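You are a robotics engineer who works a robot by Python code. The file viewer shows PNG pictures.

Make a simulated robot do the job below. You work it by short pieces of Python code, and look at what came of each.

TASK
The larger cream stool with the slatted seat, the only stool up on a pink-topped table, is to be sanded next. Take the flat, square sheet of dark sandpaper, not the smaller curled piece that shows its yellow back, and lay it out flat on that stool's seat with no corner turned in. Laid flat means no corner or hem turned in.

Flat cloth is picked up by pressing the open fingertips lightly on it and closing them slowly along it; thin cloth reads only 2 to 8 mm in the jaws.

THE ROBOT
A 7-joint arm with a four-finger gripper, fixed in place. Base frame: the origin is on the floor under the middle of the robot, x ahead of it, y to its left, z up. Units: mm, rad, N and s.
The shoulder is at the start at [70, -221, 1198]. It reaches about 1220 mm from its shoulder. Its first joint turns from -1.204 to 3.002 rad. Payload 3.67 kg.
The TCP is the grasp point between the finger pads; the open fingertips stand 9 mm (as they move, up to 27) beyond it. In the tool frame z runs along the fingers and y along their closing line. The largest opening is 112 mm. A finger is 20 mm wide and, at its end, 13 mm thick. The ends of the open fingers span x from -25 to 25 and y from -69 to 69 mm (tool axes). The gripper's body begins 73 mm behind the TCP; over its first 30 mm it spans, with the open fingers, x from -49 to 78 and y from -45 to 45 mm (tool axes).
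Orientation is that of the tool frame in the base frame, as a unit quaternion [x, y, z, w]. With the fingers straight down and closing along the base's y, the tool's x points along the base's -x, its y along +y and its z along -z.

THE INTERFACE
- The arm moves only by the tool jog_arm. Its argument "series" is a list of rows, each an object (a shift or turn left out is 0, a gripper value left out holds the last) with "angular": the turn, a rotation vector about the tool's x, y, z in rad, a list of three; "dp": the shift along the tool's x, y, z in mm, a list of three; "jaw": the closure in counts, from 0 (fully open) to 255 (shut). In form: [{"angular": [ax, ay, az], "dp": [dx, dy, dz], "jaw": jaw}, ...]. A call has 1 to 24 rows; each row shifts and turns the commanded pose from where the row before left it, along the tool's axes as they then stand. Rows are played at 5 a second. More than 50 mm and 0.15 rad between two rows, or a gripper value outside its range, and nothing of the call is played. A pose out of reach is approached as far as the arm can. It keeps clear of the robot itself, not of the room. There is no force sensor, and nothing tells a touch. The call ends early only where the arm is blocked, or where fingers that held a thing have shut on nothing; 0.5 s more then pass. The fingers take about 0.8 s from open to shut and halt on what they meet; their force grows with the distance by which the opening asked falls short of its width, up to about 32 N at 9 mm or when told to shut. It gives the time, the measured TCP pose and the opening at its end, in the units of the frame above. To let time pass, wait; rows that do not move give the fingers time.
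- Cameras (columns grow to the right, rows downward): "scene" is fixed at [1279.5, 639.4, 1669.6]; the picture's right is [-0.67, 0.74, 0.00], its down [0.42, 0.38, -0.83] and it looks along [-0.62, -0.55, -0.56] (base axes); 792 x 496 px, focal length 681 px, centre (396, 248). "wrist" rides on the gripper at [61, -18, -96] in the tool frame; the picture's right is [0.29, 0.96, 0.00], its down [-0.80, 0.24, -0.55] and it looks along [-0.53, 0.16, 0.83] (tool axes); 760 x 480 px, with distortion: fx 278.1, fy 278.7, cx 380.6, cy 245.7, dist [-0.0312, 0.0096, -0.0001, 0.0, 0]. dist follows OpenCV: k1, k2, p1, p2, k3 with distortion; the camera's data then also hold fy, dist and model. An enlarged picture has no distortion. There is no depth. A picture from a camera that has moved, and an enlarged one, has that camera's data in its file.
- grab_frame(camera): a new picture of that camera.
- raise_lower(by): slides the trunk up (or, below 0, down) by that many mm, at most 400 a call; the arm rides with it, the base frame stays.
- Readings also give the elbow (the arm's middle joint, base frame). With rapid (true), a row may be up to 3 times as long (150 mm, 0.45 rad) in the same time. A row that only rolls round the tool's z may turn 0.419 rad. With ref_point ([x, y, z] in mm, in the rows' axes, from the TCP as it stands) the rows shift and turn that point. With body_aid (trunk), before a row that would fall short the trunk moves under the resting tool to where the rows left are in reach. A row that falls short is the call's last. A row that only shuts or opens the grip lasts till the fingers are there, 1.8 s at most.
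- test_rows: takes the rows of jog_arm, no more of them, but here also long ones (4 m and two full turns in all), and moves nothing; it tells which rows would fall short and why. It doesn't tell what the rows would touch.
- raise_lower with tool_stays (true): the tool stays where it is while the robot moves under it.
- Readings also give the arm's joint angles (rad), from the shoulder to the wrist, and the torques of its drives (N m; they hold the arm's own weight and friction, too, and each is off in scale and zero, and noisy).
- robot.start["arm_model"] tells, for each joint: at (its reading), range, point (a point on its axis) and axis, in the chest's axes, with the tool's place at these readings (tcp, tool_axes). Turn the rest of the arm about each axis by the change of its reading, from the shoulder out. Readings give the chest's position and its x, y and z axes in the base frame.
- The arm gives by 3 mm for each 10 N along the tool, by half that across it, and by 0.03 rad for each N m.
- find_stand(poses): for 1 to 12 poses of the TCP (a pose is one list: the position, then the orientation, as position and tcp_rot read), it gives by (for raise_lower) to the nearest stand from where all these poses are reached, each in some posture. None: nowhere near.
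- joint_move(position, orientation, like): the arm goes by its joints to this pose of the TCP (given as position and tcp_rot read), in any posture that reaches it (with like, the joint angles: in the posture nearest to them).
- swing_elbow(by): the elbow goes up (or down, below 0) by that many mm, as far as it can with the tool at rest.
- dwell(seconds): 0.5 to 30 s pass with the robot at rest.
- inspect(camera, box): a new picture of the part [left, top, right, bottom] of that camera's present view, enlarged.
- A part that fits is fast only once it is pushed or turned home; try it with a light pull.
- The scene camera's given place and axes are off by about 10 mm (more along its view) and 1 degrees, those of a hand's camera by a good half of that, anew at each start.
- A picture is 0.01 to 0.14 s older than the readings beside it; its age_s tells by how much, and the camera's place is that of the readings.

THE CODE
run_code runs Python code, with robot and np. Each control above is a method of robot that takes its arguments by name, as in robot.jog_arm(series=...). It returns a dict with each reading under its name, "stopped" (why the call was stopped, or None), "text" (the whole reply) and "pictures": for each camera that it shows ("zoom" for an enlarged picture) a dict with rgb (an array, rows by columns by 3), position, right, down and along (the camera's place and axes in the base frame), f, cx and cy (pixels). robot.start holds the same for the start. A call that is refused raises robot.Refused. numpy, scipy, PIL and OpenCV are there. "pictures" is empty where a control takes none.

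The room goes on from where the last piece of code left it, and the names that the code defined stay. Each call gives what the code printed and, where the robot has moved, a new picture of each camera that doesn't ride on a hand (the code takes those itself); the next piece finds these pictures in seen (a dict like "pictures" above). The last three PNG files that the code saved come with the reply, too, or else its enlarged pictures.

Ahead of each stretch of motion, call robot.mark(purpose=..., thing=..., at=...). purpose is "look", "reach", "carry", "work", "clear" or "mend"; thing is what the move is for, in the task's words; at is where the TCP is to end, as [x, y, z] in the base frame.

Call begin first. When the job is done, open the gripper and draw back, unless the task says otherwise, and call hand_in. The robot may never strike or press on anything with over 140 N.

Request:
begin()

```text
The code runs in /workdir/runs/start0.
time: 0.0
position: [685.8, 186.5, 1380.6]
tcp_rot: [0.0, 1.0, 0.0, 0.0]
opening: 112.1
joint angles: [2.709, -0.173, 0.648, 1.293, -0.131, -1.403, 0.679]
joint torques: [50.73, 24.86, -1.38, -16.03, -0.09, -0.18, -0.15]
elbow: [309.0, -110.7, 1646.9]
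trunk travel left (down, up): [-646.0, 194.0]
chest position: [-0.3, 0.2, 1198.8]
chest axes: [[1.0, -0.0002, -0.0002], [0.0002, 1.0, 0.0001], [0.0002, -0.0001, 1.0]]
at 0 s; pictures: scene
```

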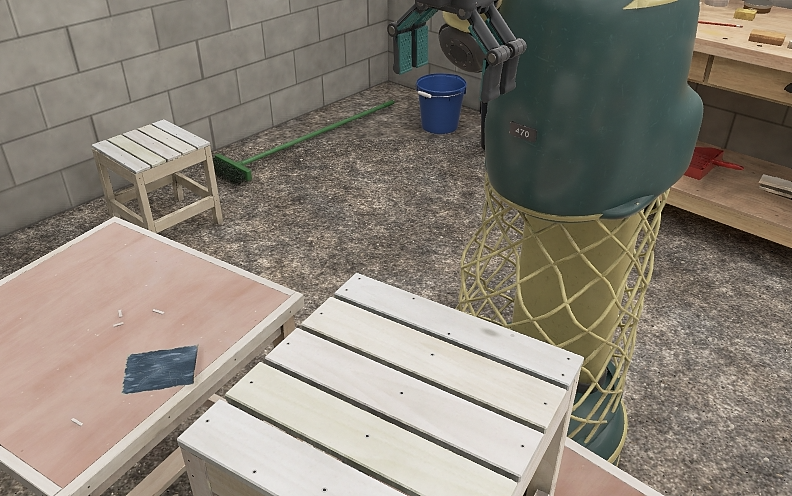

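```python
print(robot.start.keys())
print(robot.start['text'])
print(robot.start['arm_model'])
from PIL import Image
r=robot.grab_frame(camera='wrist')
print(r['text'])
w0=r['pictures']['wrist']
print({k:v for k,v in w0.items() if k!='rgb'})
Image.fromarray(w0['rgb']).save('w0.png')
r=robot.inspect(camera='scene',box=[90,310,230,410])
z0=r['pictures']['zoom']
print({k:v for k,v in z0.items() if k!='rgb'}, z0['rgb'].shape)
Image.fromarray(z0['rgb']).save('z0.png')
s0=robot.start['pictures']['scene']
print({k:v for k,v in s0.items() if k!='rgb'})
Image.fromarray(s0['rgb']).resize((1584,992),Image.LANCZOS).save('s0.png')
```

```text
dict_keys(['stopped', 'text', 'time', 'position', 'tcp_rot', 'opening', 'joint angles', 'joint torques', 'elbow', 'trunk travel left (down, up)', 'chest position', 'chest axes', 'pictures', 'arm_model'])
time: 0.0
position: [685.8, 186.5, 1380.6]
tcp_rot: [0.0, 1.0, 0.0, 0.0]
opening: 112.1
joint angles: [2.709, -0.173, 0.648, 1.293, -0.131, -1.403, 0.679]
joint torques: [50.73, 24.86, -1.38, -16.03, -0.09, -0.18, -0.15]
elbow: [309.0, -110.7, 1646.9]
trunk travel left (down, up): [-646.0, 194.0]
chest position: [-0.3, 0.2, 1198.8]
chest axes: [[1.0, -0.0002, -0.0002], [0.0002, 1.0, 0.0001], [0.0002, -0.0001, 1.0]]
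{'at': [2.70945, -0.17279, 0.64769, 1.29311, -0.13055, -1.40324, 0.67858], 'range': [[-1.15192, 2.96706], [-0.40143, 2.56563], [-2.56563, 2.56563], [0.03491, 2.51327], [-2.86234, 2.86234], [-2.00713, 2.00713], [-3.00197, 3.00197]], 'point': [[69.8, -136.1, 0.1], [69.8, -221.4, 0.1], [134.2, -194.6, 139.7], [309.2, -110.2, 449.7], [434.8, -15.1, 459.8], [685.4, 186.9, 405.4], [685.4, 186.9, 350.4]], 'axis': [[0.0, -1.0, 0.0001], [0.9081, 0.0, -0.4187], [0.4124, 0.172, 0.8946], [-0.6054, 0.7856, 0.1281], [0.7677, 0.6188, -0.1666], [0.6276, -0.7786, 0.0002], [0.0003, 0.0, -1.0]], 'slides': [False, False, False, False, False, False, False], 'tcp': [685.4, 186.9, 183.9], 'tool_axes': [[-1.0, 0.0002, -0.0003], [0.0002, 1.0, 0.0], [0.0003, 0.0, -1.0]]}
taken
{'position': array([ 624.5,  168.9, 1478.6]), 'right': array([-0.287 ,  0.9579,  0.0027]), 'down': array([0.7973, 0.2373, 0.5549]), 'along': array([ 0.531 ,  0.1614, -0.8319]), 'f': 278.1, 'cx': 380.6, 'cy': 245.7, 'fy': 278.7, 'dist': array([-0.0312,  0.0096, -0.0001,  0.    ,  0.    ]), 'model': 'radial', 'age_s': 0.091}
{'position': array([1279.5,  639.4, 1669.6]), 'right': array([-0.6677,  0.7444,  0.    ]), 'down': array([ 0.4182,  0.3751, -0.8273]), 'along': array([-0.6158, -0.5524, -0.5618]), 'f': 3379.6, 'cx': 1566.6, 'cy': -307.5, 'age_s': 0.088} (496, 792, 3)
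{'position': array([1279.5,  639.4, 1669.6]), 'right': array([-0.6677,  0.7444,  0.    ]), 'down': array([ 0.4182,  0.3751, -0.8273]), 'along': array([-0.6158, -0.5524, -0.5618]), 'f': 681.4, 'cx': 396.0, 'cy': 248.0, 'age_s': 0.088}
at 0 s; pictures: w0.png, z0.png, s0.png
```

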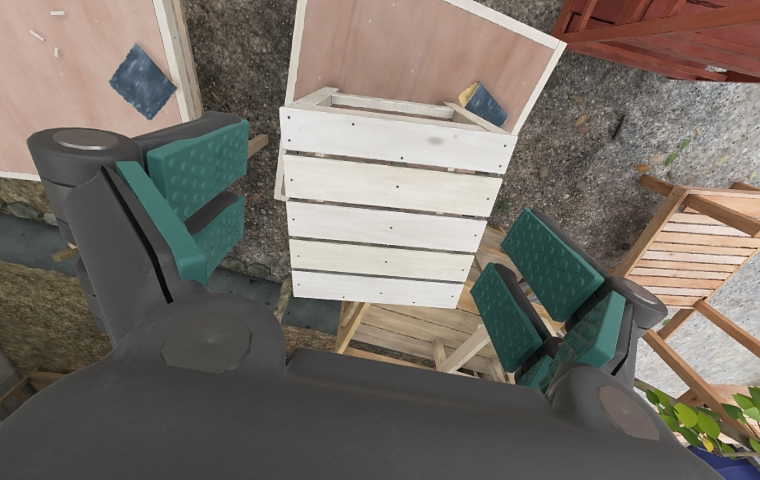

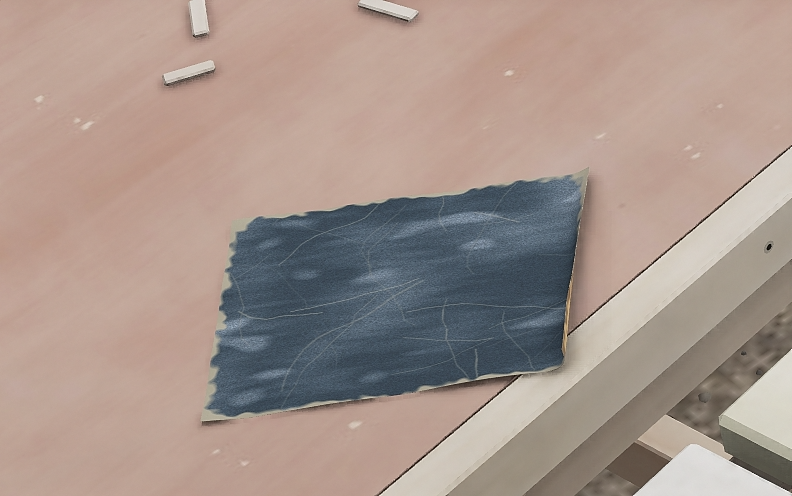

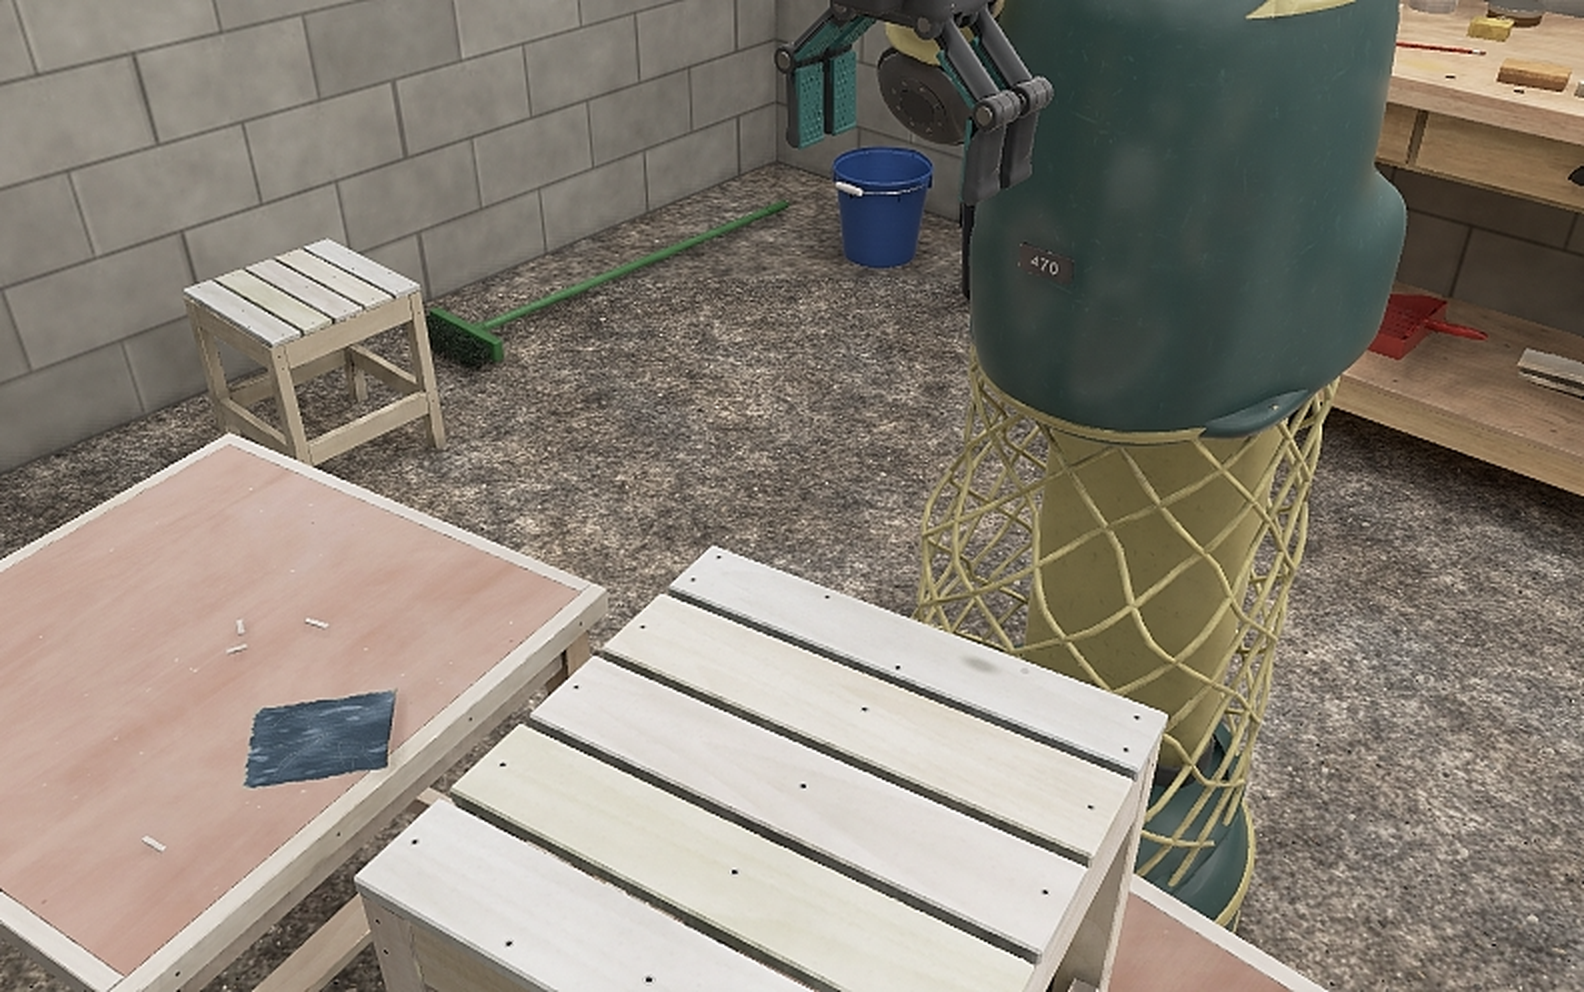

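```python
r=robot.inspect(camera='wrist',box=[70,25,230,135]); zw=r['pictures']['zoom']
print({k:v for k,v in zw.items() if k!='rgb'}, zw['rgb'].shape)
Image.fromarray(zw['rgb']).save('zw.png')
r=robot.inspect(camera='wrist',box=[230,70,570,320]); zw2=r['pictures']['zoom']
print({k:v for k,v in zw2.items() if k!='rgb'}, zw2['rgb'].shape)
Image.fromarray(zw2['rgb']).save('zw2.png')
r=robot.inspect(camera='scene',box=[110,335,210,400]); z1=r['pictures']['zoom']
print({k:v for k,v in z1.items() if k!='rgb'}, z1['rgb'].shape)
Image.fromarray(z1['rgb']).save('z1.png')
```

```text
{'position': array([ 624.5,  168.9, 1478.6]), 'right': array([-0.287 ,  0.9579,  0.0027]), 'down': array([0.7973, 0.2373, 0.5549]), 'along': array([ 0.531 ,  0.1614, -0.8319]), 'f': 1169.7, 'cx': 1370.6, 'cy': 949.4, 'age_s': 0.091} (479, 760, 3)
{'position': array([ 624.5,  168.9, 1478.6]), 'right': array([-0.287 ,  0.9579,  0.0027]), 'down': array([0.7973, 0.2373, 0.5549]), 'along': array([ 0.531 ,  0.1614, -0.8319]), 'f': 524.1, 'cx': 342.1, 'cy': 337.1, 'age_s': 0.091} (479, 760, 3)
{'position': array([1279.5,  639.4, 1669.6]), 'right': array([-0.6677,  0.7444,  0.    ]), 'down': array([ 0.4182,  0.3751, -0.8273]), 'along': array([-0.6158, -0.5524, -0.5618]), 'f': 5199.4, 'cx': 2196.9, 'cy': -663.9, 'age_s': 0.088} (496, 792, 3)
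at 0 s; pictures: zw.png, zw2.png, z1.png
```

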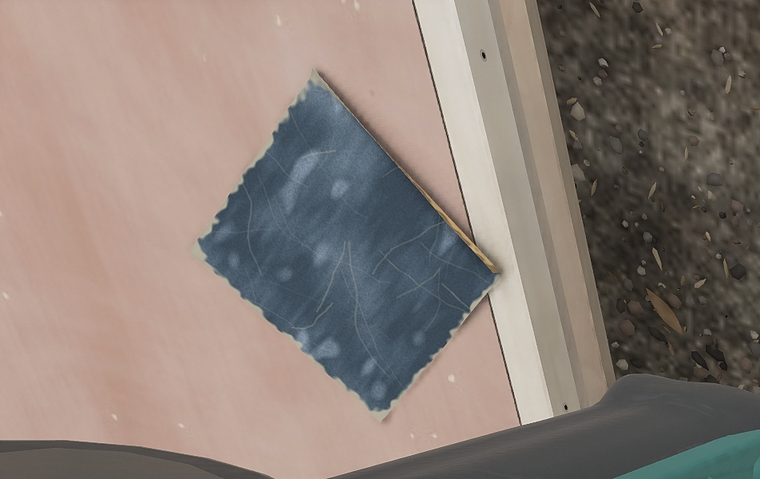

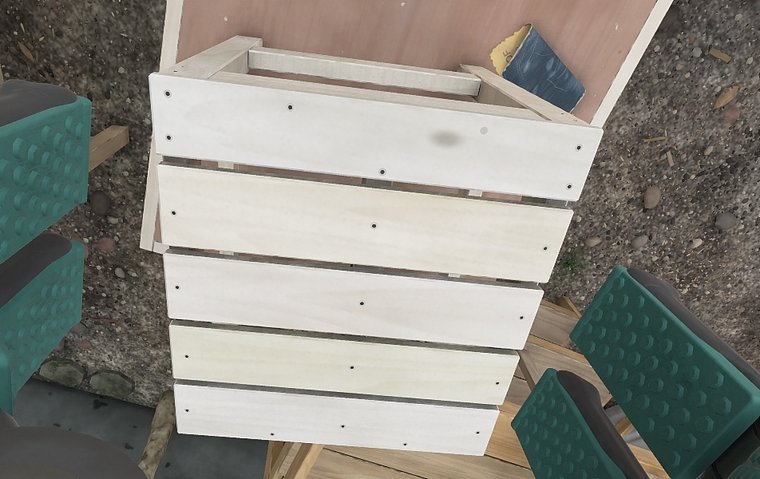

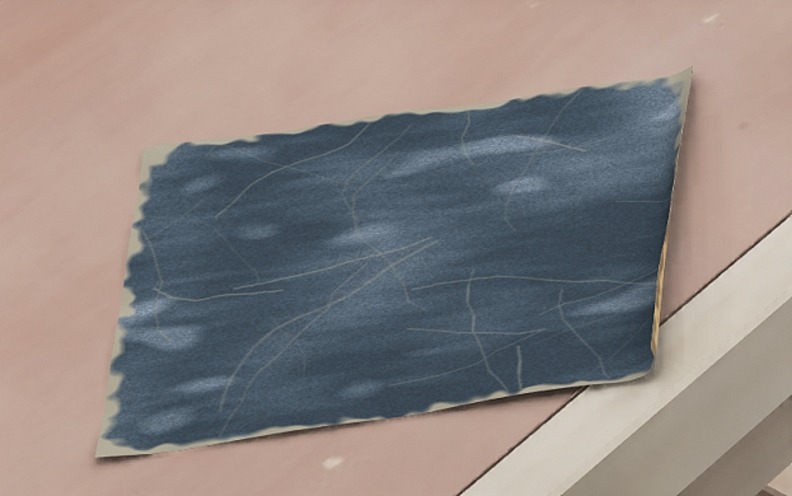

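```python
import cv2
from scipy.spatial.transform import Rotation as Rot
np.set_printoptions(precision=3,suppress=True)
def ray(p,u,v):
    if 'dist' in p and p.get('dist') is not None:
        K=np.array([[p['f'],0,p['cx']],[0,p.get('fy',p['f']),p['cy']],[0,0,1.]])
        x,y=cv2.undistortPoints(np.array([[[u,v]]],float),K,np.array(p['dist'],float))[0,0]
    else:
        x=(u-p['cx'])/p['f']; y=(v-p['cy'])/p['f']
    d=np.array(p['right'])*x+np.array(p['down'])*y+np.array(p['along'])
    return np.array(p['position'],float), d/np.linalg.norm(d)
def tri(*obs):
    A=np.zeros((3,3));b=np.zeros(3);rs=[]
    for p,u,v in obs:
        o,d=ray(p,u,v);M=np.eye(3)-np.outer(d,d);A+=M;b+=M@o;rs.append((o,M))
    X=np.linalg.solve(A,b)
    return X,[round(float(np.linalg.norm(M@(X-o))),1) for o,M in rs]
def onz(p,u,v,z):
    o,d=ray(p,u,v);return o+d*(z-o[2])/d[2]
def proj(p,X):
    d=np.array(X,float)-p['position'];x=d@p['right']/(d@p['along']);y=d@p['down']/(d@p['along'])
    if p.get('dist') is not None:
        k=p['dist'];r2=x*x+y*y;s=1+k[0]*r2+k[1]*r2*r2
        return np.array([p['cx']+p['f']*x*s,p['cy']+p['fy']*y*s])
    return np.array([p['cx']+p['f']*x,p['cy']+p['f']*y])
for n,a,b in [('A',(692,67),(315,68)),('B',(143,147),(192,250)),('C',(96,458),(384,423)),('D',(655,354),(496,272)),('spot',(333,463),(451,378)),('spot2',(711,19),(279,21)),('blob',(518,186),(339,188)),('blob2',(256,232),(285,274))]:
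    print(n,*tri((z1,*a),(zw,*b)))
print('screw',*tri((z0,769,247),(zw,484,56)))
for n,a,b in [('c1',(713,546),(149,74)),('c2',(1167,714),(603,129)),('c3',(355,879),(177,432)),('s1',(864,709),(374,226)),('s2',(803,786),(361,303)),('s3',(734,872),(352,367)),('s4',(648,979),(343,426)),('s5',(1045,892),(521,317)),('s6',(576,687),(177,287))]:
    print(n,*tri((s0,a[0]/2-.25,a[1]/2-.25),(zw2,*b)))
```

```text
A [ 747.503 -399.727  678.444] [4.6, 4.6]
B [ 864.812 -491.796  671.397] [5.1, 5.1]
C [ 934.638 -395.431  672.742] [3.7, 3.7]
D [ 821.352 -310.629  683.29 ] [2.8, 2.8]
spot [ 894.192 -350.963  671.416] [2.7, 2.7]
spot2 [ 730.903 -415.697  676.065] [4.3, 4.3]
blob [ 805.063 -399.969  673.762] [4.2, 4.2]
blob2 [ 861.997 -439.845  671.74 ] [3.9, 3.9]
screw [ 716.631 -318.569  662.675] [3.4, 3.4]
c1 [ 712.045   53.601 1071.984] [1.8, 1.8]
c2 [ 649.323  386.443 1067.806] [5.4, 5.4]
c3 [1061.623  113.272 1060.65 ] [0.1, 0.1]
s1 [ 771.892  243.127 1069.853] [1.6, 1.6]
s2 [ 845.624  256.071 1066.967] [2.0, 2.0]
s3 [ 918.783  269.796 1064.924] [1.4, 1.4]
s4 [ 998.403  284.391 1063.159] [1.3, 1.3]
s5 [ 817.151  405.572 1065.29 ] [4.8, 4.8]
s6 [ 878.387   91.993 1067.827] [1.5, 1.5]
at 0 s; pictures: none, as the robot has not moved
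```

```python
def zoom(cam,box,name=None):
    p=robot.inspect(camera=cam,box=[int(round(b)) for b in box])['pictures']['zoom']
    if name: Image.fromarray(p['rgb']).save(name+'.png')
    return p
zg=zoom('scene',[370,0,550,113],'zg')
zs=zoom('scene',[170,240,590,496],'zs')
zt=zoom('scene',[0,205,330,496],'zt')
R0=Rot.from_quat(robot.start['tcp_rot']);P0=np.array(robot.start['position'])
for x in(-25,25):
  for y in(-69,-56,56,69):
    X=P0+R0.apply([x,y,9]);print(x,y,proj(zg,X),proj(w0,X))
```

```text
-25 -69 [ 82.512 394.414] [218.899 239.67 ]
-25 -56 [118.454 406.432] [247.807 246.389]
-25 56 [457.129 519.67 ] [466.405 296.596]
-25 69 [500.159 534.058] [488.186 301.535]
25 -69 [203.045 345.217] [216.232 128.555]
25 -56 [238.697 356.363] [252.546 138.841]
25 56 [573.478 461.024] [517.95 215.85]
25 69 [615.865 474.276] [543.306 223.397]
at 0 s; pictures: zg.png, zs.png, zt.png
```

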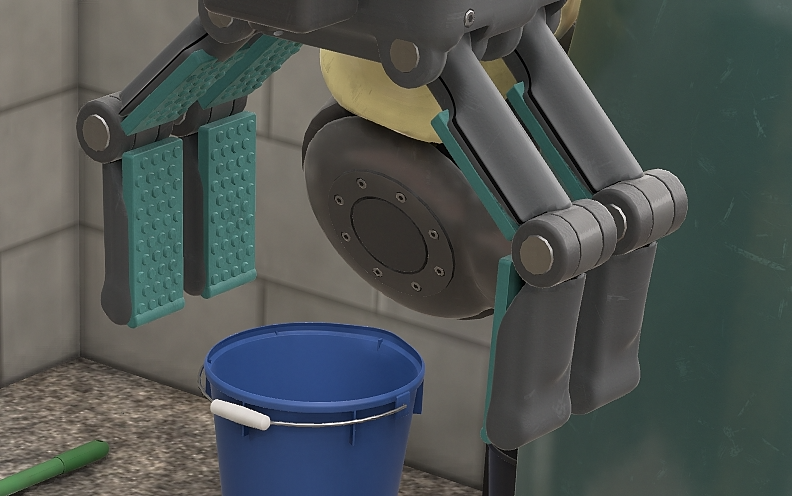

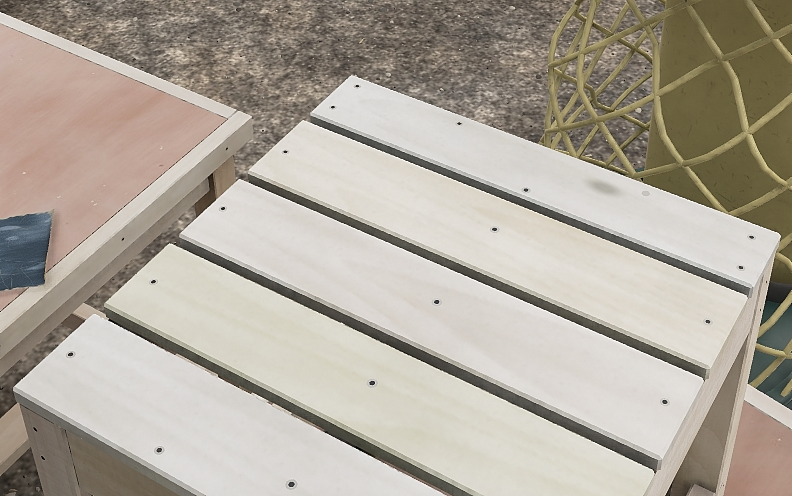

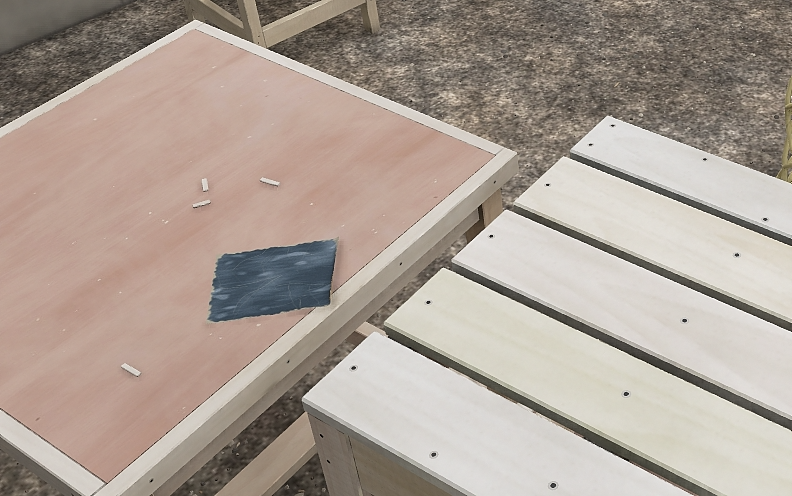

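```python
zfl=zoom('wrist',[100,90,300,300],'zfl')
zfr=zoom('wrist',[450,190,680,390],'zfr')
zwt=zoom('wrist',[0,0,230,190],'zwt')
for x in(-25,25):
  for y in(-56,56):
    X=P0+R0.apply([x,y,9]);print(x,y,proj(zfl,X),proj(zfr,X))
```

```text
-25 -56 [492.809 356.745] [-373.901  134.721]
-25 56 [983.132 468.921] [140.61 252.43]
25 -56 [502.45  114.928] [-363.784 -119.024]
25 56 [1099.656  288.265] [262.883  62.863]
at 0 s; pictures: zfl.png, zfr.png, zwt.png
```

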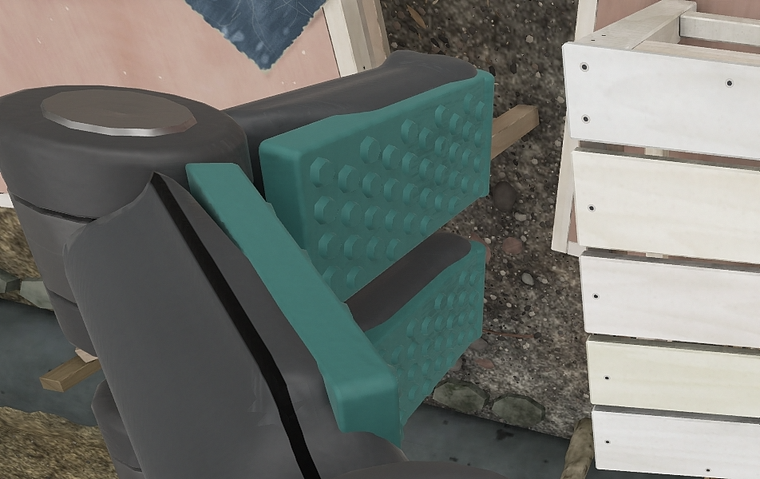

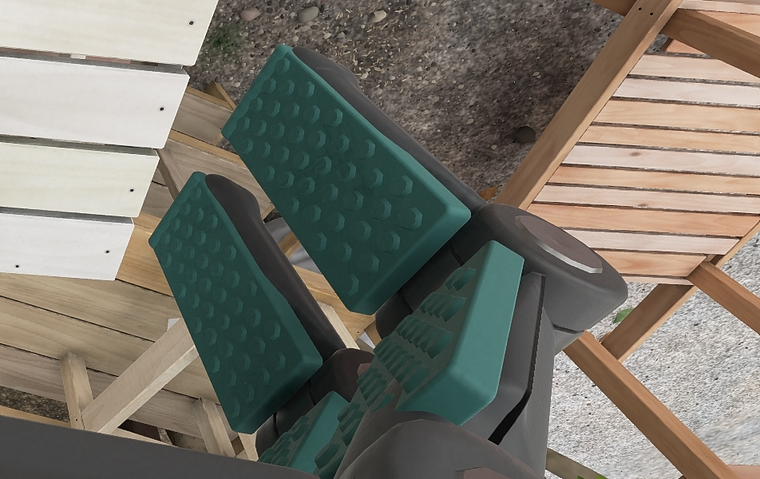

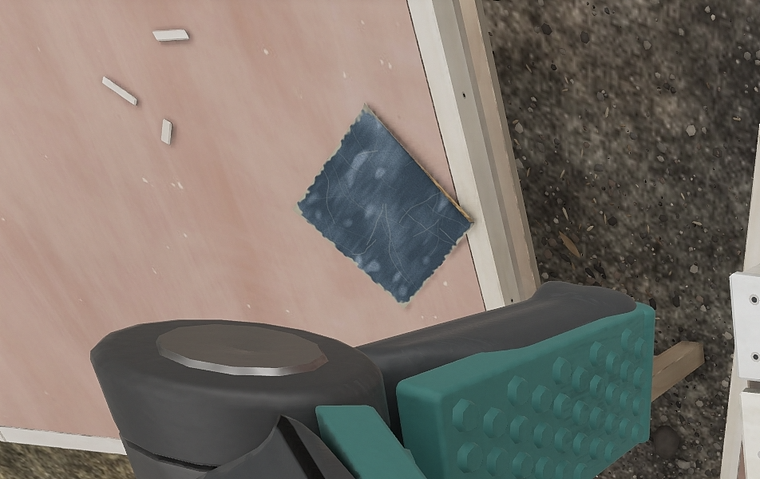

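```python
from scipy.optimize import least_squares
def blob(p,u,v,r=5,dark=True):
    g=p['rgb'].astype(float).mean(2);u=int(round(u));v=int(round(v))
    for _ in range(2):
        w=g[v-r:v+r+1,u-r:u+r+1];w=(np.median(w)-w) if dark else (w-np.median(w))
        w=np.clip(w-0.35*w.max(),0,None);yy,xx=np.mgrid[-r:r+1,-r:r+1]
        uu=u+(w*xx).sum()/w.sum();vv=v+(w*yy).sum()/w.sum();u=int(round(uu));v=int(round(vv))
    return uu,vv
def camR(p):
    M=np.array([p['right'],p['down'],p['along']]).T;U,_,V=np.linalg.svd(M);return U@V
def isscene(p): return np.linalg.norm(np.array(p['position'])-s0['position'])<1
def corr(p,cal=None):
    cal=CAL if cal is None else cal
    c=cal[:6] if isscene(p) else cal[6:12]
    M=camR(p);q=dict(p);q['position']=p['position']+M@c[:3];M2=M@Rot.from_rotvec(c[3:6]).as_matrix()
    q['right'],q['down'],q['along']=M2.T;return q
OBS=[] # name,pic,u,v,sigma px
for n,a,b in [('S1',(357,86),(167,94)),('S2',(333,107),(168,137)),('S3',(459,123),(290,107)),('S4',(526,190),(382,171)),('S5',(751,237),(579,147)),('S6',(741,267),(569,186)),('S7',(286,152),(174,212)),('S8',(494,229),(374,226)),('S9',(708,321),(545,248)),('S10',(223,208),(177,287)),('S11',(436,302),(361,303)),('S12',(665,402),(521,317)),('S13',(153,282),(186,356)),('S14',(372,383),(352,367)),('S15',(71,354),(187,410)),('S16',(159,450),(272,434)),('S17',(291,484),(343,426))]:
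    OBS+=[(n,zs,*blob(zs,*a),.5),(n,zw2,*blob(zw2,*b,r=3),.5)]
OBS+=[('T1',z1,*blob(z1,333,463,14,False),2),('T1',zw,*blob(zw,451,378,7,False),.7),('T2',z1,*blob(z1,711,19,12,False),2),('T2',zw,*blob(zw,279,21,7,False),.7),
('T3',z0,*blob(z0,509,73,8,False),1.5),('T3',zwt,*blob(zwt,266,52,5,False),.7),('T4',z0,*blob(z0,39,100,8,False),1.5),('T4',zwt,*blob(zwt,146,181,5,False),.7),
('F1',z0,189,71,2),('F1',zwt,167,131,1),('F2',z0,388,9,2),('F2',zwt,171,35,1)]
TIP=[(zg,(-25,-56),134,328),(zg,(-5,-56),184,306),(zg,(5,-56),206,298),(zg,(25,-56),256,278),(zg,(-25,56),484,444),
(zfl,(25,-56),493,71),(zfl,(5,-56),489,195),(zfl,(-5,-56),485,242),(zfl,(-25,-56),482,334),(zfr,(25,56),281,43),(zfr,(5,56),221,133),(zfr,(-5,56),195,171),(zfr,(-25,56),148,241)]
CAL=np.zeros(12)
def BA(show=True):
    global CAL,PT,ZS,ZT
    names=sorted({o[0] for o in OBS});idx={n:i for i,n in enumerate(names)}
    X0=[tri(*[(corr(o[1]),o[2],o[3]) for o in OBS if o[0]==n])[0] for n in names]
    keys=sorted({tuple(o[1]['position']) for o in OBS if not isscene(o[1])});kidx={k:i for i,k in enumerate(keys)}
    nk=6*len(keys)
    x0=np.r_[CAL,1067,672,9,1,np.zeros(nk),np.ravel(X0)]
    def f(x):
        cal=x[:12];zs_,zt_,tz,sx=x[12:16];pe=x[16:16+nk].reshape(-1,6);X=x[16+nk:].reshape(-1,3)
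        r=list(cal/np.array([7,7,12,.012,.012,.012,4,4,6,.007,.007,.007]))+[(tz-9)/.7,(sx-1)/.03]+list((pe/np.array([.4,.4,.4,.001,.001,.001])).ravel())
        cache={}
        for n,p,u,v,s in OBS:
            if id(p) not in cache:
                c=cal.copy()
                if not isscene(p): c[6:]+=pe[kidx[tuple(p['position'])]]
                cache[id(p)]=corr(p,c)
            r+=list((proj(cache[id(p)],X[idx[n]])-[u,v])/s)
        for n in names:
            if n[0]=='S': r.append((X[idx[n]][2]-zs_)/.5)
            if n[0]=='T': r.append((X[idx[n]][2]-zt_)/.3)
        cc={id(p):corr(p,cal) for p in (zg,zfl,zfr)}
        for p,(a,b),u,v in TIP:
            r+=list((proj(cc[id(p)],P0+R0.apply([a*sx,b,tz]))-[u,v])/2.5)
        return np.array(r)
    s=least_squares(f,x0,x_scale='jac',loss='soft_l1');sd=np.sqrt(np.diag(np.linalg.inv(s.jac.T@s.jac)))
    CAL=s.x[:12];ZS,ZT=s.x[12:14];PT={n:s.x[16+nk:].reshape(-1,3)[i] for n,i in idx.items()}
    if show: print('cost',s.cost,len(s.fun),'max',abs(s.fun).max());print(s.x[:16]);print(sd[:16])
    return s
s=BA();print(s.fun[-26:]);print(PT['S11'])
for n,a in [('A',(692,67)),('B',(143,147)),('C',(96,458)),('D',(657,372))]: print(n,onz(corr(z1),*a,ZT+2))
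for uv in [(96,133),(537,255),(404,55),(218,20)]:
    o,d=ray(corr(zg),*uv);X=o+d*(P0[0]+27-o[0])/d[0];print(R0.inv().apply(X-P0))
```

```text
cost 8.481405475669574 159 max 2.227027411067582
[  -2.346    8.483   17.23    -0.01    -0.001   -0.002   -2.66     3.847
    5.485    0.       0.016   -0.009 1058.965  665.163    8.937    0.996]
[2.653 1.932 4.478 0.002 0.003 0.002 0.433 0.549 0.685 0.003 0.003 0.003
 2.169 5.322 0.701 0.01 ]
[-0.227  0.06  -0.198  0.807  0.787  0.073 -0.083  0.382 -0.972 -1.209
  0.283  0.697 -0.453 -0.853  0.144  0.988 -0.404  0.156  0.042 -0.242
  0.235 -0.549  0.156 -0.039  0.321 -0.1  ]
[ 854.215  261.985 1058.972]
A [ 759.606 -391.572  667.163]
B [ 877.953 -475.426  667.163]
C [ 945.361 -381.354  667.163]
D [ 832.802 -300.98   667.163]
[-27.    -67.083 -39.942]
[-27.     68.871 -40.138]
[-27.     28.192 -77.238]
[-27.    -27.501 -74.972]
at 0 s; pictures: none, as the robot has not moved
```

```python
def Ryaw(deg,tilt=0):
    return Rot.from_euler('z',deg,degrees=True)*Rot.from_quat([0,1,0,0])*Rot.from_euler('x',tilt,degrees=True)
CP=P0.copy();CR=R0;LAST=robot.start
def mkrows(poses):
    rows=[];p=CP.copy();R=CR
    for q,Q,j in poses:
        row={'dp':[float(a) for a in R.inv().apply(np.array(q,float)-p)],'angular':[float(a) for a in (R.inv()*Q).as_rotvec()]}
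        if j is not None: row['jaw']=int(round(j))
        rows.append(row);p=np.array(q,float);R=Q
    return rows
def play(poses,**k):
    global CP,CR,LAST
    r=robot.jog_arm(series=mkrows(poses),**k);LAST=r
    print(r['text'])
    if r['stopped']: CP=np.array(r['position']);CR=Rot.from_quat(r['tcp_rot'])
    else: CP=np.array(poses[-1][0],float);CR=poses[-1][1]
    print('err',np.array(r['position'])-poses[-1][0],(Rot.from_quat(r['tcp_rot'])*poses[-1][1].inv()).as_rotvec())
    return r
def bez(C,n,ease=.25):
    from math import comb
    C=np.array(C,float);m=len(C)-1;t=np.linspace(0,1,600)[:,None]
    B=sum(comb(m,i)*t**i*(1-t)**(m-i)*C[i] for i in range(m+1))
    s=np.r_[0,np.cumsum(np.linalg.norm(np.diff(B,axis=0),axis=1))]
    u=(np.arange(n)+.5)/n;v=np.minimum(1,np.minimum(u,1-u)/ease+.15);f=np.cumsum(v)/v.sum()
    return np.array([[np.interp(a*s[-1],s,B[:,k]) for k in range(3)] for a in f]),f
pts,f=bez([P0,[740,-150,1380],[829,-369,1250],[829,-369,830]],24)
poses=[(p,Ryaw(54.7*min(1,a/.9)),150*np.clip((a-.3)/.6,0,1)) for p,a in zip(pts,f)]
print(pts, max(np.linalg.norm(r['dp']) for r in mkrows(poses)))
print(robot.test_rows(series=mkrows(poses))['text'])
```

```text
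[[ 687.547  175.767 1380.536]
 [ 690.624  157.384 1380.214]
 [ 695.159  131.385 1379.267]
 [ 701.328   97.84  1377.117]
 [ 709.349   56.891 1372.887]
 [ 718.809   11.81  1365.844]
 [ 728.788  -32.619 1355.967]
 [ 739.198  -76.095 1342.836]
 [ 749.906 -118.205 1326.026]
 [ 760.729 -158.421 1305.154]
 [ 771.425 -196.114 1279.964]
 [ 781.713 -230.617 1250.415]
 [ 791.301 -261.339 1216.747]
 [ 799.94  -287.886 1179.463]
 [ 807.457 -310.13  1139.232]
 [ 813.774 -328.196 1096.76 ]
 [ 818.891 -342.386 1052.68 ]
 [ 822.859 -353.096 1007.508]
 [ 825.762 -360.739  961.634]
 [ 827.54  -365.32   919.984]
 [ 828.452 -367.631  885.899]
 [ 828.85  -368.628  859.513]
 [ 828.98  -368.95   840.874]
 [ 829.    -369.     830.   ]] 46.59800221688887
every row is in reach
at 0 s; pictures: scene
```

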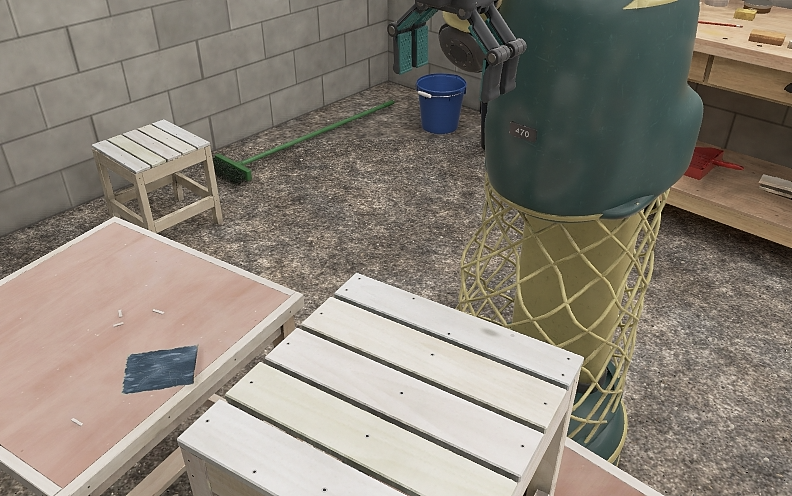

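```python
pts,f=bez([P0,[740,-150,1380],[829,-369,1250],[829,-369,800]],24)
poses=[(p,Ryaw(54.7*min(1,a/.9)),140*np.clip((a-.3)/.6,0,1)) for p,a in zip(pts,f)]
robot.mark(purpose='reach',thing='flat, square sheet of dark sandpaper',at=[829,-369,800])
r=play(poses);r1=r
w1=robot.grab_frame(camera='wrist')['pictures']['wrist'];Image.fromarray(w1['rgb']).save('w1.png')
zw3=zoom('wrist',[230,10,500,220],'zw3')
zs3=zoom('scene',[80,240,280,400],'zs3')
```

```text
time: 5.7
position: [828.4, -366.7, 800.5]
tcp_rot: [-0.459, 0.889, -0.001, -0.001]
opening: 49.8
joint angles: [2.004, 0.525, 0.367, 1.471, -0.876, -0.75, -0.562]
joint torques: [72.73, -12.42, 7.06, -8.18, -0.08, -0.28, -0.23]
elbow: [497.8, -473.2, 1356.8]
joints allow a turn about the tool's z of: [4.887, -2.618]
trunk travel left (down, up): [-646.0, 194.0]
chest position: [-0.2, -0.5, 1197.2]
chest axes: [[1.0, 0.0, -0.0003], [0.0, 1.0, 0.0006], [0.0003, -0.0006, 1.0]]
err [-0.6  2.3  0.5] [-0.003  0.001 -0.001]
at 6 s; pictures: scene, w1.png, zw3.png, zs3.png
```

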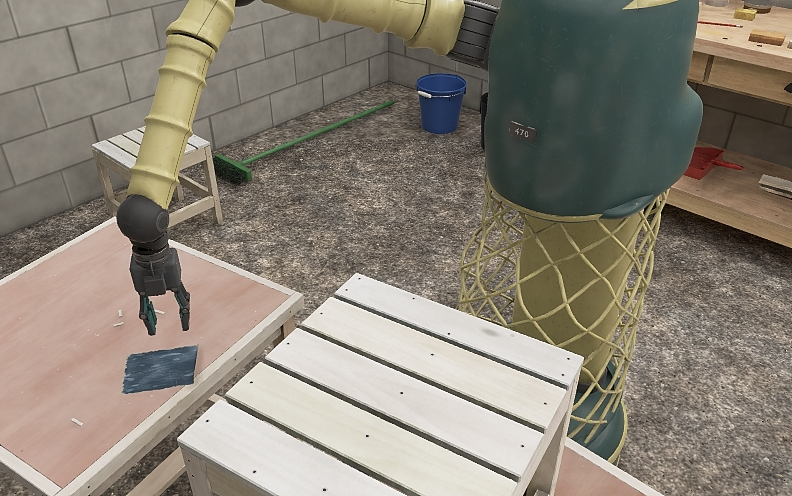

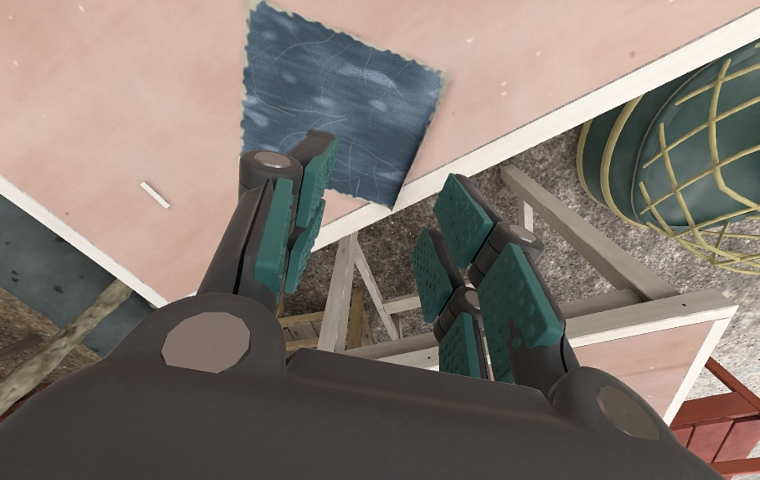

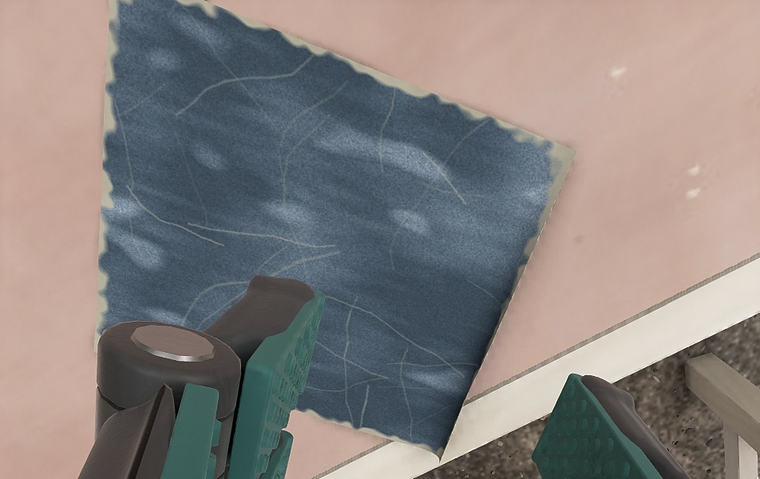

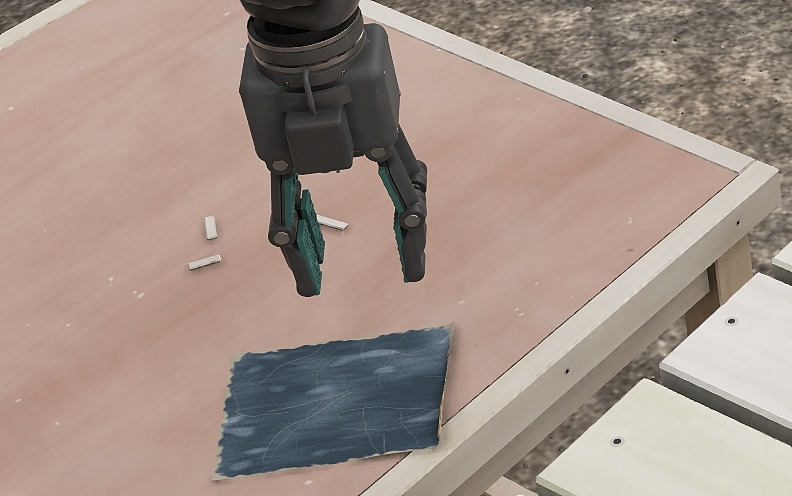

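```python
OBS+=[('T2',zw3,*blob(zw3,617,72,12,False),1),
('T5',zw3,*blob(zw3,694,171,9,False),1),('T5',z0,*blob(z0,687,149,5,False),1.5),('T5',zwt,*blob(zwt,381,62,4,False),.7),
('T6',zw3,*blob(zw3,694,193,9,False),1),('T6',z0,*blob(z0,696,155,5,False),1.5),('T6',zwt,*blob(zwt,390,66,4,False),.7)]
OBS+=[('P1',zw3,465,203,1),('P1',z1,586,151,2),('P1',zw,335,151,1),
('P2',zw3,408,220,1.5),('P2',z1,518,186,2.5),('P2',zw,339,188,1),
('P3',zw3,209,156,1.5),('P3',z1,256,232,2.5),('P3',zw,285,274,1),
('P4',zw3,176,115,1),('P4',z1,215,218,2),('P4',zw,261,276,1),
('P5',zw3,223,245,1),('P5',z1,283,290,2),('P5',zw,333,303,1),
('P6',zw3,368,386,1),('P6',z1,518,347,2),('P6',zw,441,285,1),
('PA',zw3,575,149,1),('PA',z1,692,67,2),('PA',zw,315,68,1),
('P7',zw3,357,296,1),('P7',z1,473,268,2),('P8',zw3,405,350,1),('P8',z1,562,289,2),('P9',zw3,336,246,1),('P9',z1,432,238,2),
('PD',zw3,440,463,1),('PD',z1,652,350,3),('PD',zw,493,272,1.5)]
s=BA()
for n in PT:
    if n[0] in 'PT':print(n,PT[n])
print(PT['S11'])
for n,a in [('B',(143,147)),('C',(96,458))]: print(n,onz(corr(z1),*a,ZT+2))
R1=Rot.from_quat(r1['tcp_rot']);P1=np.array(r1['position'])
def tipyz(p,u,v,r,x=25):
    R=Rot.from_quat(r['tcp_rot']);P=np.array(r['position']);o,d=ray(corr(p),u,v);o=R.inv().apply(o-P);d=R.inv().apply(d);return o+d*(x-o[0])/d[0]
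print(tipyz(zw3,325,294,r1),tipyz(zw3,572,373,r1))
for y in(-25,25):print(proj(corr(zs3),P1+R1.apply([-25,y,26.2])))
zs4=zoom('scene',[120,290,220,353],'zs4')
for y in(-25,25):print(proj(corr(zs4),P1+R1.apply([-25,y,26.2])))
zw4=zoom('wrist',[340,130,460,220],'zw4')
```

```text
cost 16.803288660194887 241 max 2.2769512285409537
[  -1.47     8.892    8.726   -0.012   -0.003   -0.002   -2.664    4.013
    5.165    0.001    0.016   -0.009 1054.89   653.822    8.944    0.999]
[2.05  1.931 2.716 0.002 0.002 0.001 0.295 0.505 0.674 0.002 0.002 0.002
 1.211 1.193 0.7   0.01 ]
P1 [ 799.702 -394.818  654.556]
P2 [ 819.711 -395.91   654.691]
P3 [ 876.999 -433.929  654.17 ]
P4 [ 881.729 -447.186  654.439]
P5 [ 884.685 -408.168  655.365]
P6 [ 853.914 -344.078  655.146]
P7 [ 845.749 -377.689  655.299]
P8 [ 834.79  -353.267  655.564]
P9 [ 846.861 -395.801  655.251]
PA [ 761.234 -399.143  655.881]
PD [ 834.957 -307.453  665.385]
T1 [ 908.659 -345.145  653.859]
T2 [ 744.647 -415.46   653.81 ]
T3 [ 747.592 -481.291  653.8  ]
T4 [ 897.053 -620.867  653.806]
T5 [ 723.3   -380.878  653.829]
T6 [ 724.144 -374.127  653.83 ]
[ 855.899  263.043 1054.935]
B [ 880.959 -485.105  655.822]
C [ 949.116 -389.878  655.822]
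[ 25.    -24.866  26.691] [25.    26.144 27.68 ]
[319.397 293.466]
[402.825 281.724]
[280.206 351.617]
[492.084 321.798]
at 6 s; pictures: zs4.png, zw4.png
```

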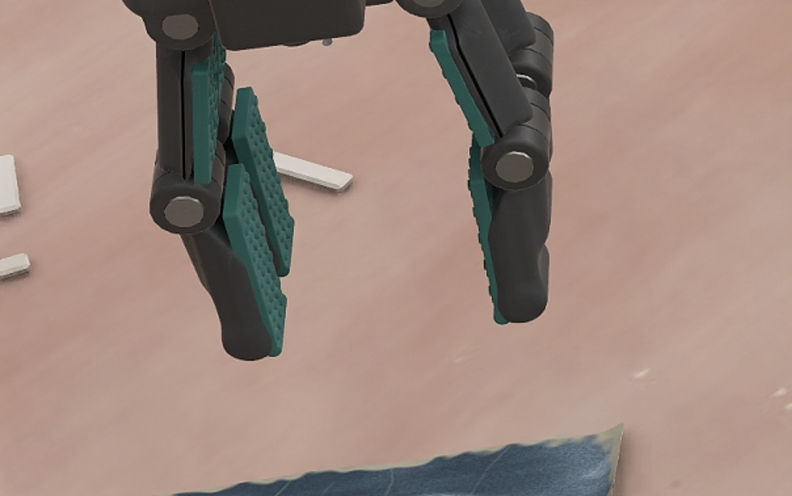

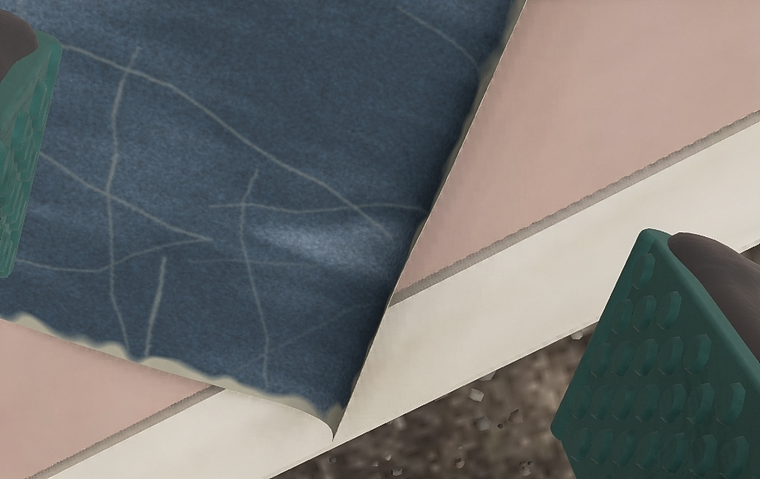

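```python
def ext(w): return 27-(54-np.sqrt(54**2-(w/2-16)**2))
def jaw(w): return float(np.interp(w,[0,49.8,112.1],[255,140,0]))
print('rim',onz(corr(zw4),392,300,ZT),onz(corr(zw4),755,112,ZT),onz(corr(zw4),30,475,ZT))
G=np.array([836.0,-381.3]);RG=Ryaw(54.3)
print('outer finger corner',np.r_[G,0]+RG.apply([-25,43,0]))
pts,f=bez([CP,[*G,760],[*G,692]],7,.4)
robot.mark(purpose='reach',thing='flat, square sheet of dark sandpaper',at=[*map(float,G),679])
r2=play([(p,RG,jaw(60)) for p in pts])
w2=robot.grab_frame(camera='wrist')['pictures']['wrist'];Image.fromarray(w2['rgb']).save('w2.png')
zw5=zoom('wrist',[230,60,560,290],'zw5')
zs5=zoom('scene',[110,325,220,400],'zs5')
```

```text
rim [ 818.934 -324.648  653.822] [ 754.819 -337.501  653.822] [ 891.789 -312.264  653.822]
outer finger corner [ 815.669 -335.906    0.   ]
time: 7.5
position: [836.0, -379.4, 692.6]
tcp_rot: [-0.459, 0.889, -0.001, -0.001]
opening: 60.8
joint angles: [1.808, 0.513, 0.405, 1.333, -0.89, -0.682, -0.597]
joint torques: [74.47, -7.92, 5.26, -7.71, -0.25, -0.2, -0.15]
elbow: [525.5, -465.9, 1273.4]
joints allow a turn about the tool's z of: [4.712, -2.443]
trunk travel left (down, up): [-646.0, 194.0]
chest position: [-0.3, -0.5, 1196.7]
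chest axes: [[1.0, 0.0, -0.0002], [0.0, 1.0, 0.0006], [0.0002, -0.0006, 1.0]]
err [0.  1.9 0.6] [-0.003  0.001  0.006]
at 7 s; pictures: scene, w2.png, zw5.png, zs5.png
```

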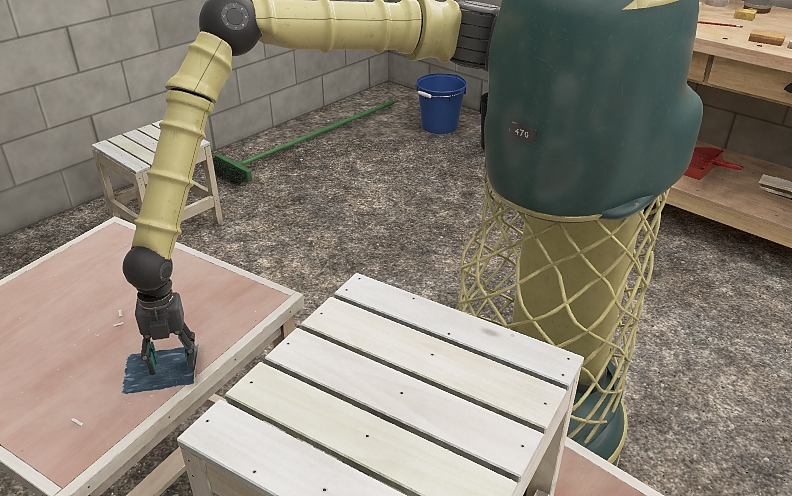

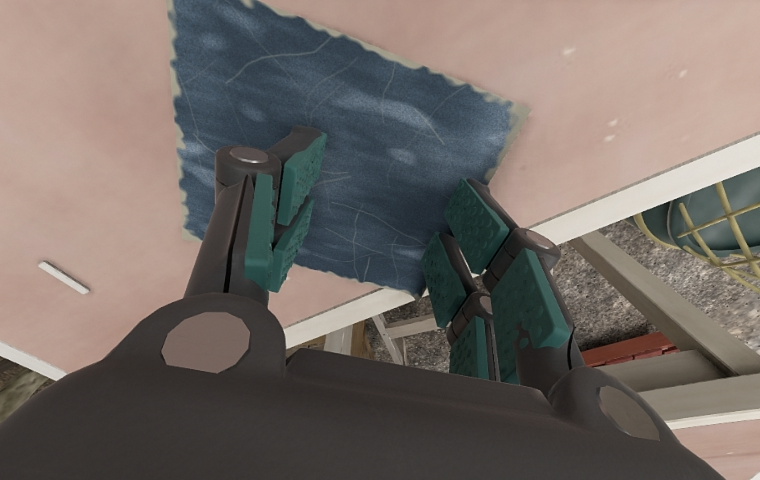

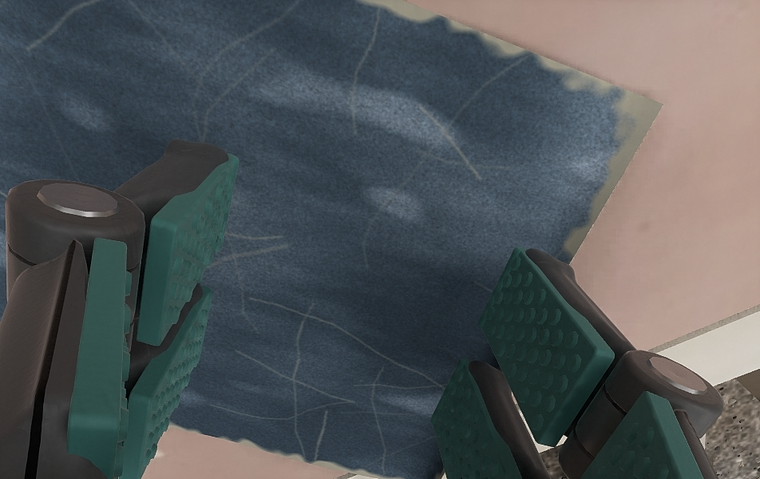

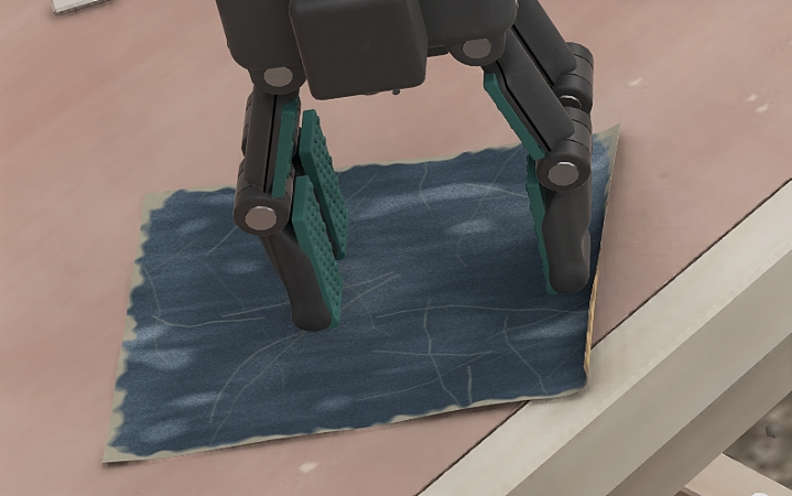

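```python
OBS+=[('P1',zw5,480,179,1),('P2',zw5,395,203,2),('P3',zw5,85,111,2.5),('P4',zw5,27,50,1.5),('P6',zw5,326,410,1),('PA',zw5,663,103,1),('P7',zw5,313,300,1.5),('P8',zw5,383,367,1),('P9',zw5,284,237,1),
('T2',w2,*blob(w2,569,51,9,False),.8),('T5',w2,*blob(w2,613,123,6,False),.6),('T6',w2,*blob(w2,610,138,6,False),.6)]
s=BA()
for n in PT:
    if n[0] in 'P':print(n,PT[n])
print(tipyz(zw5,239,156,r2),tipyz(zw5,516,248,r2))
R2=Rot.from_quat(r2['tcp_rot']);P2=np.array(r2['position'])
for n in('PA','PD'):print(R2.inv().apply(PT[n]-P2))
```

```text
cost 24.110862473693132 271 max 2.3320127133104505
[  -2.342    9.359    7.53    -0.012   -0.002   -0.002   -2.686    4.005
    5.126    0.001    0.016   -0.009 1054.388  652.958    8.945    1.   ]
[1.985 1.926 2.585 0.002 0.002 0.001 0.294 0.502 0.675 0.002 0.002 0.002
 1.177 1.033 0.7   0.01 ]
P1 [ 799.378 -394.934  653.944]
P2 [ 819.257 -395.924  654.189]
P3 [ 876.751 -434.314  653.322]
P4 [ 881.537 -447.607  653.669]
P5 [ 884.432 -408.493  654.538]
P6 [ 853.634 -344.519  653.93 ]
P7 [ 845.451 -378.157  654.132]
P8 [ 834.092 -353.649  654.221]
P9 [ 846.474 -396.1    654.325]
PA [ 760.686 -399.061  655.993]
PD [ 834.716 -307.604  664.661]
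[ 25.    -30.927  28.948] [25.    31.117 26.734]
[59.542 50.049 36.724]
[-57.865  42.645  27.746]
at 7 s; pictures: none, as the robot has not moved
```

```python
G=G+np.array([0.6,-1.2])
robot.mark(purpose='reach',thing='flat, square sheet of dark sandpaper',at=[*map(float,G),677.3])
r3=play([([*G,z],RG,None) for z in (686,681.5,678.8,677.3)])
zw6=zoom('wrist',[230,60,560,290],'zw6')
zs6=zoom('scene',[110,325,220,400],'zs6')
```

```text
time: 8.4
position: [837.2, -382.6, 682.4]
tcp_rot: [-0.456, 0.89, 0.0, 0.0]
opening: 61.2
joint angles: [1.785, 0.51, 0.408, 1.314, -0.883, -0.677, -0.602]
joint torques: [65.99, -9.45, 4.27, -5.71, 0.14, -0.15, -0.21]
elbow: [528.0, -460.2, 1263.9]
joints allow a turn about the tool's z of: [4.712, -2.443]
trunk travel left (down, up): [-646.0, 194.0]
chest position: [-0.4, -0.2, 1196.8]
chest axes: [[1.0, -0.0001, 0.0002], [0.0001, 1.0, 0.0004], [-0.0002, -0.0004, 1.0]]
err [ 0.6 -0.1  5.1] [ 0.     0.    -0.001]
at 8 s; pictures: scene, zw6.png, zs6.png
```

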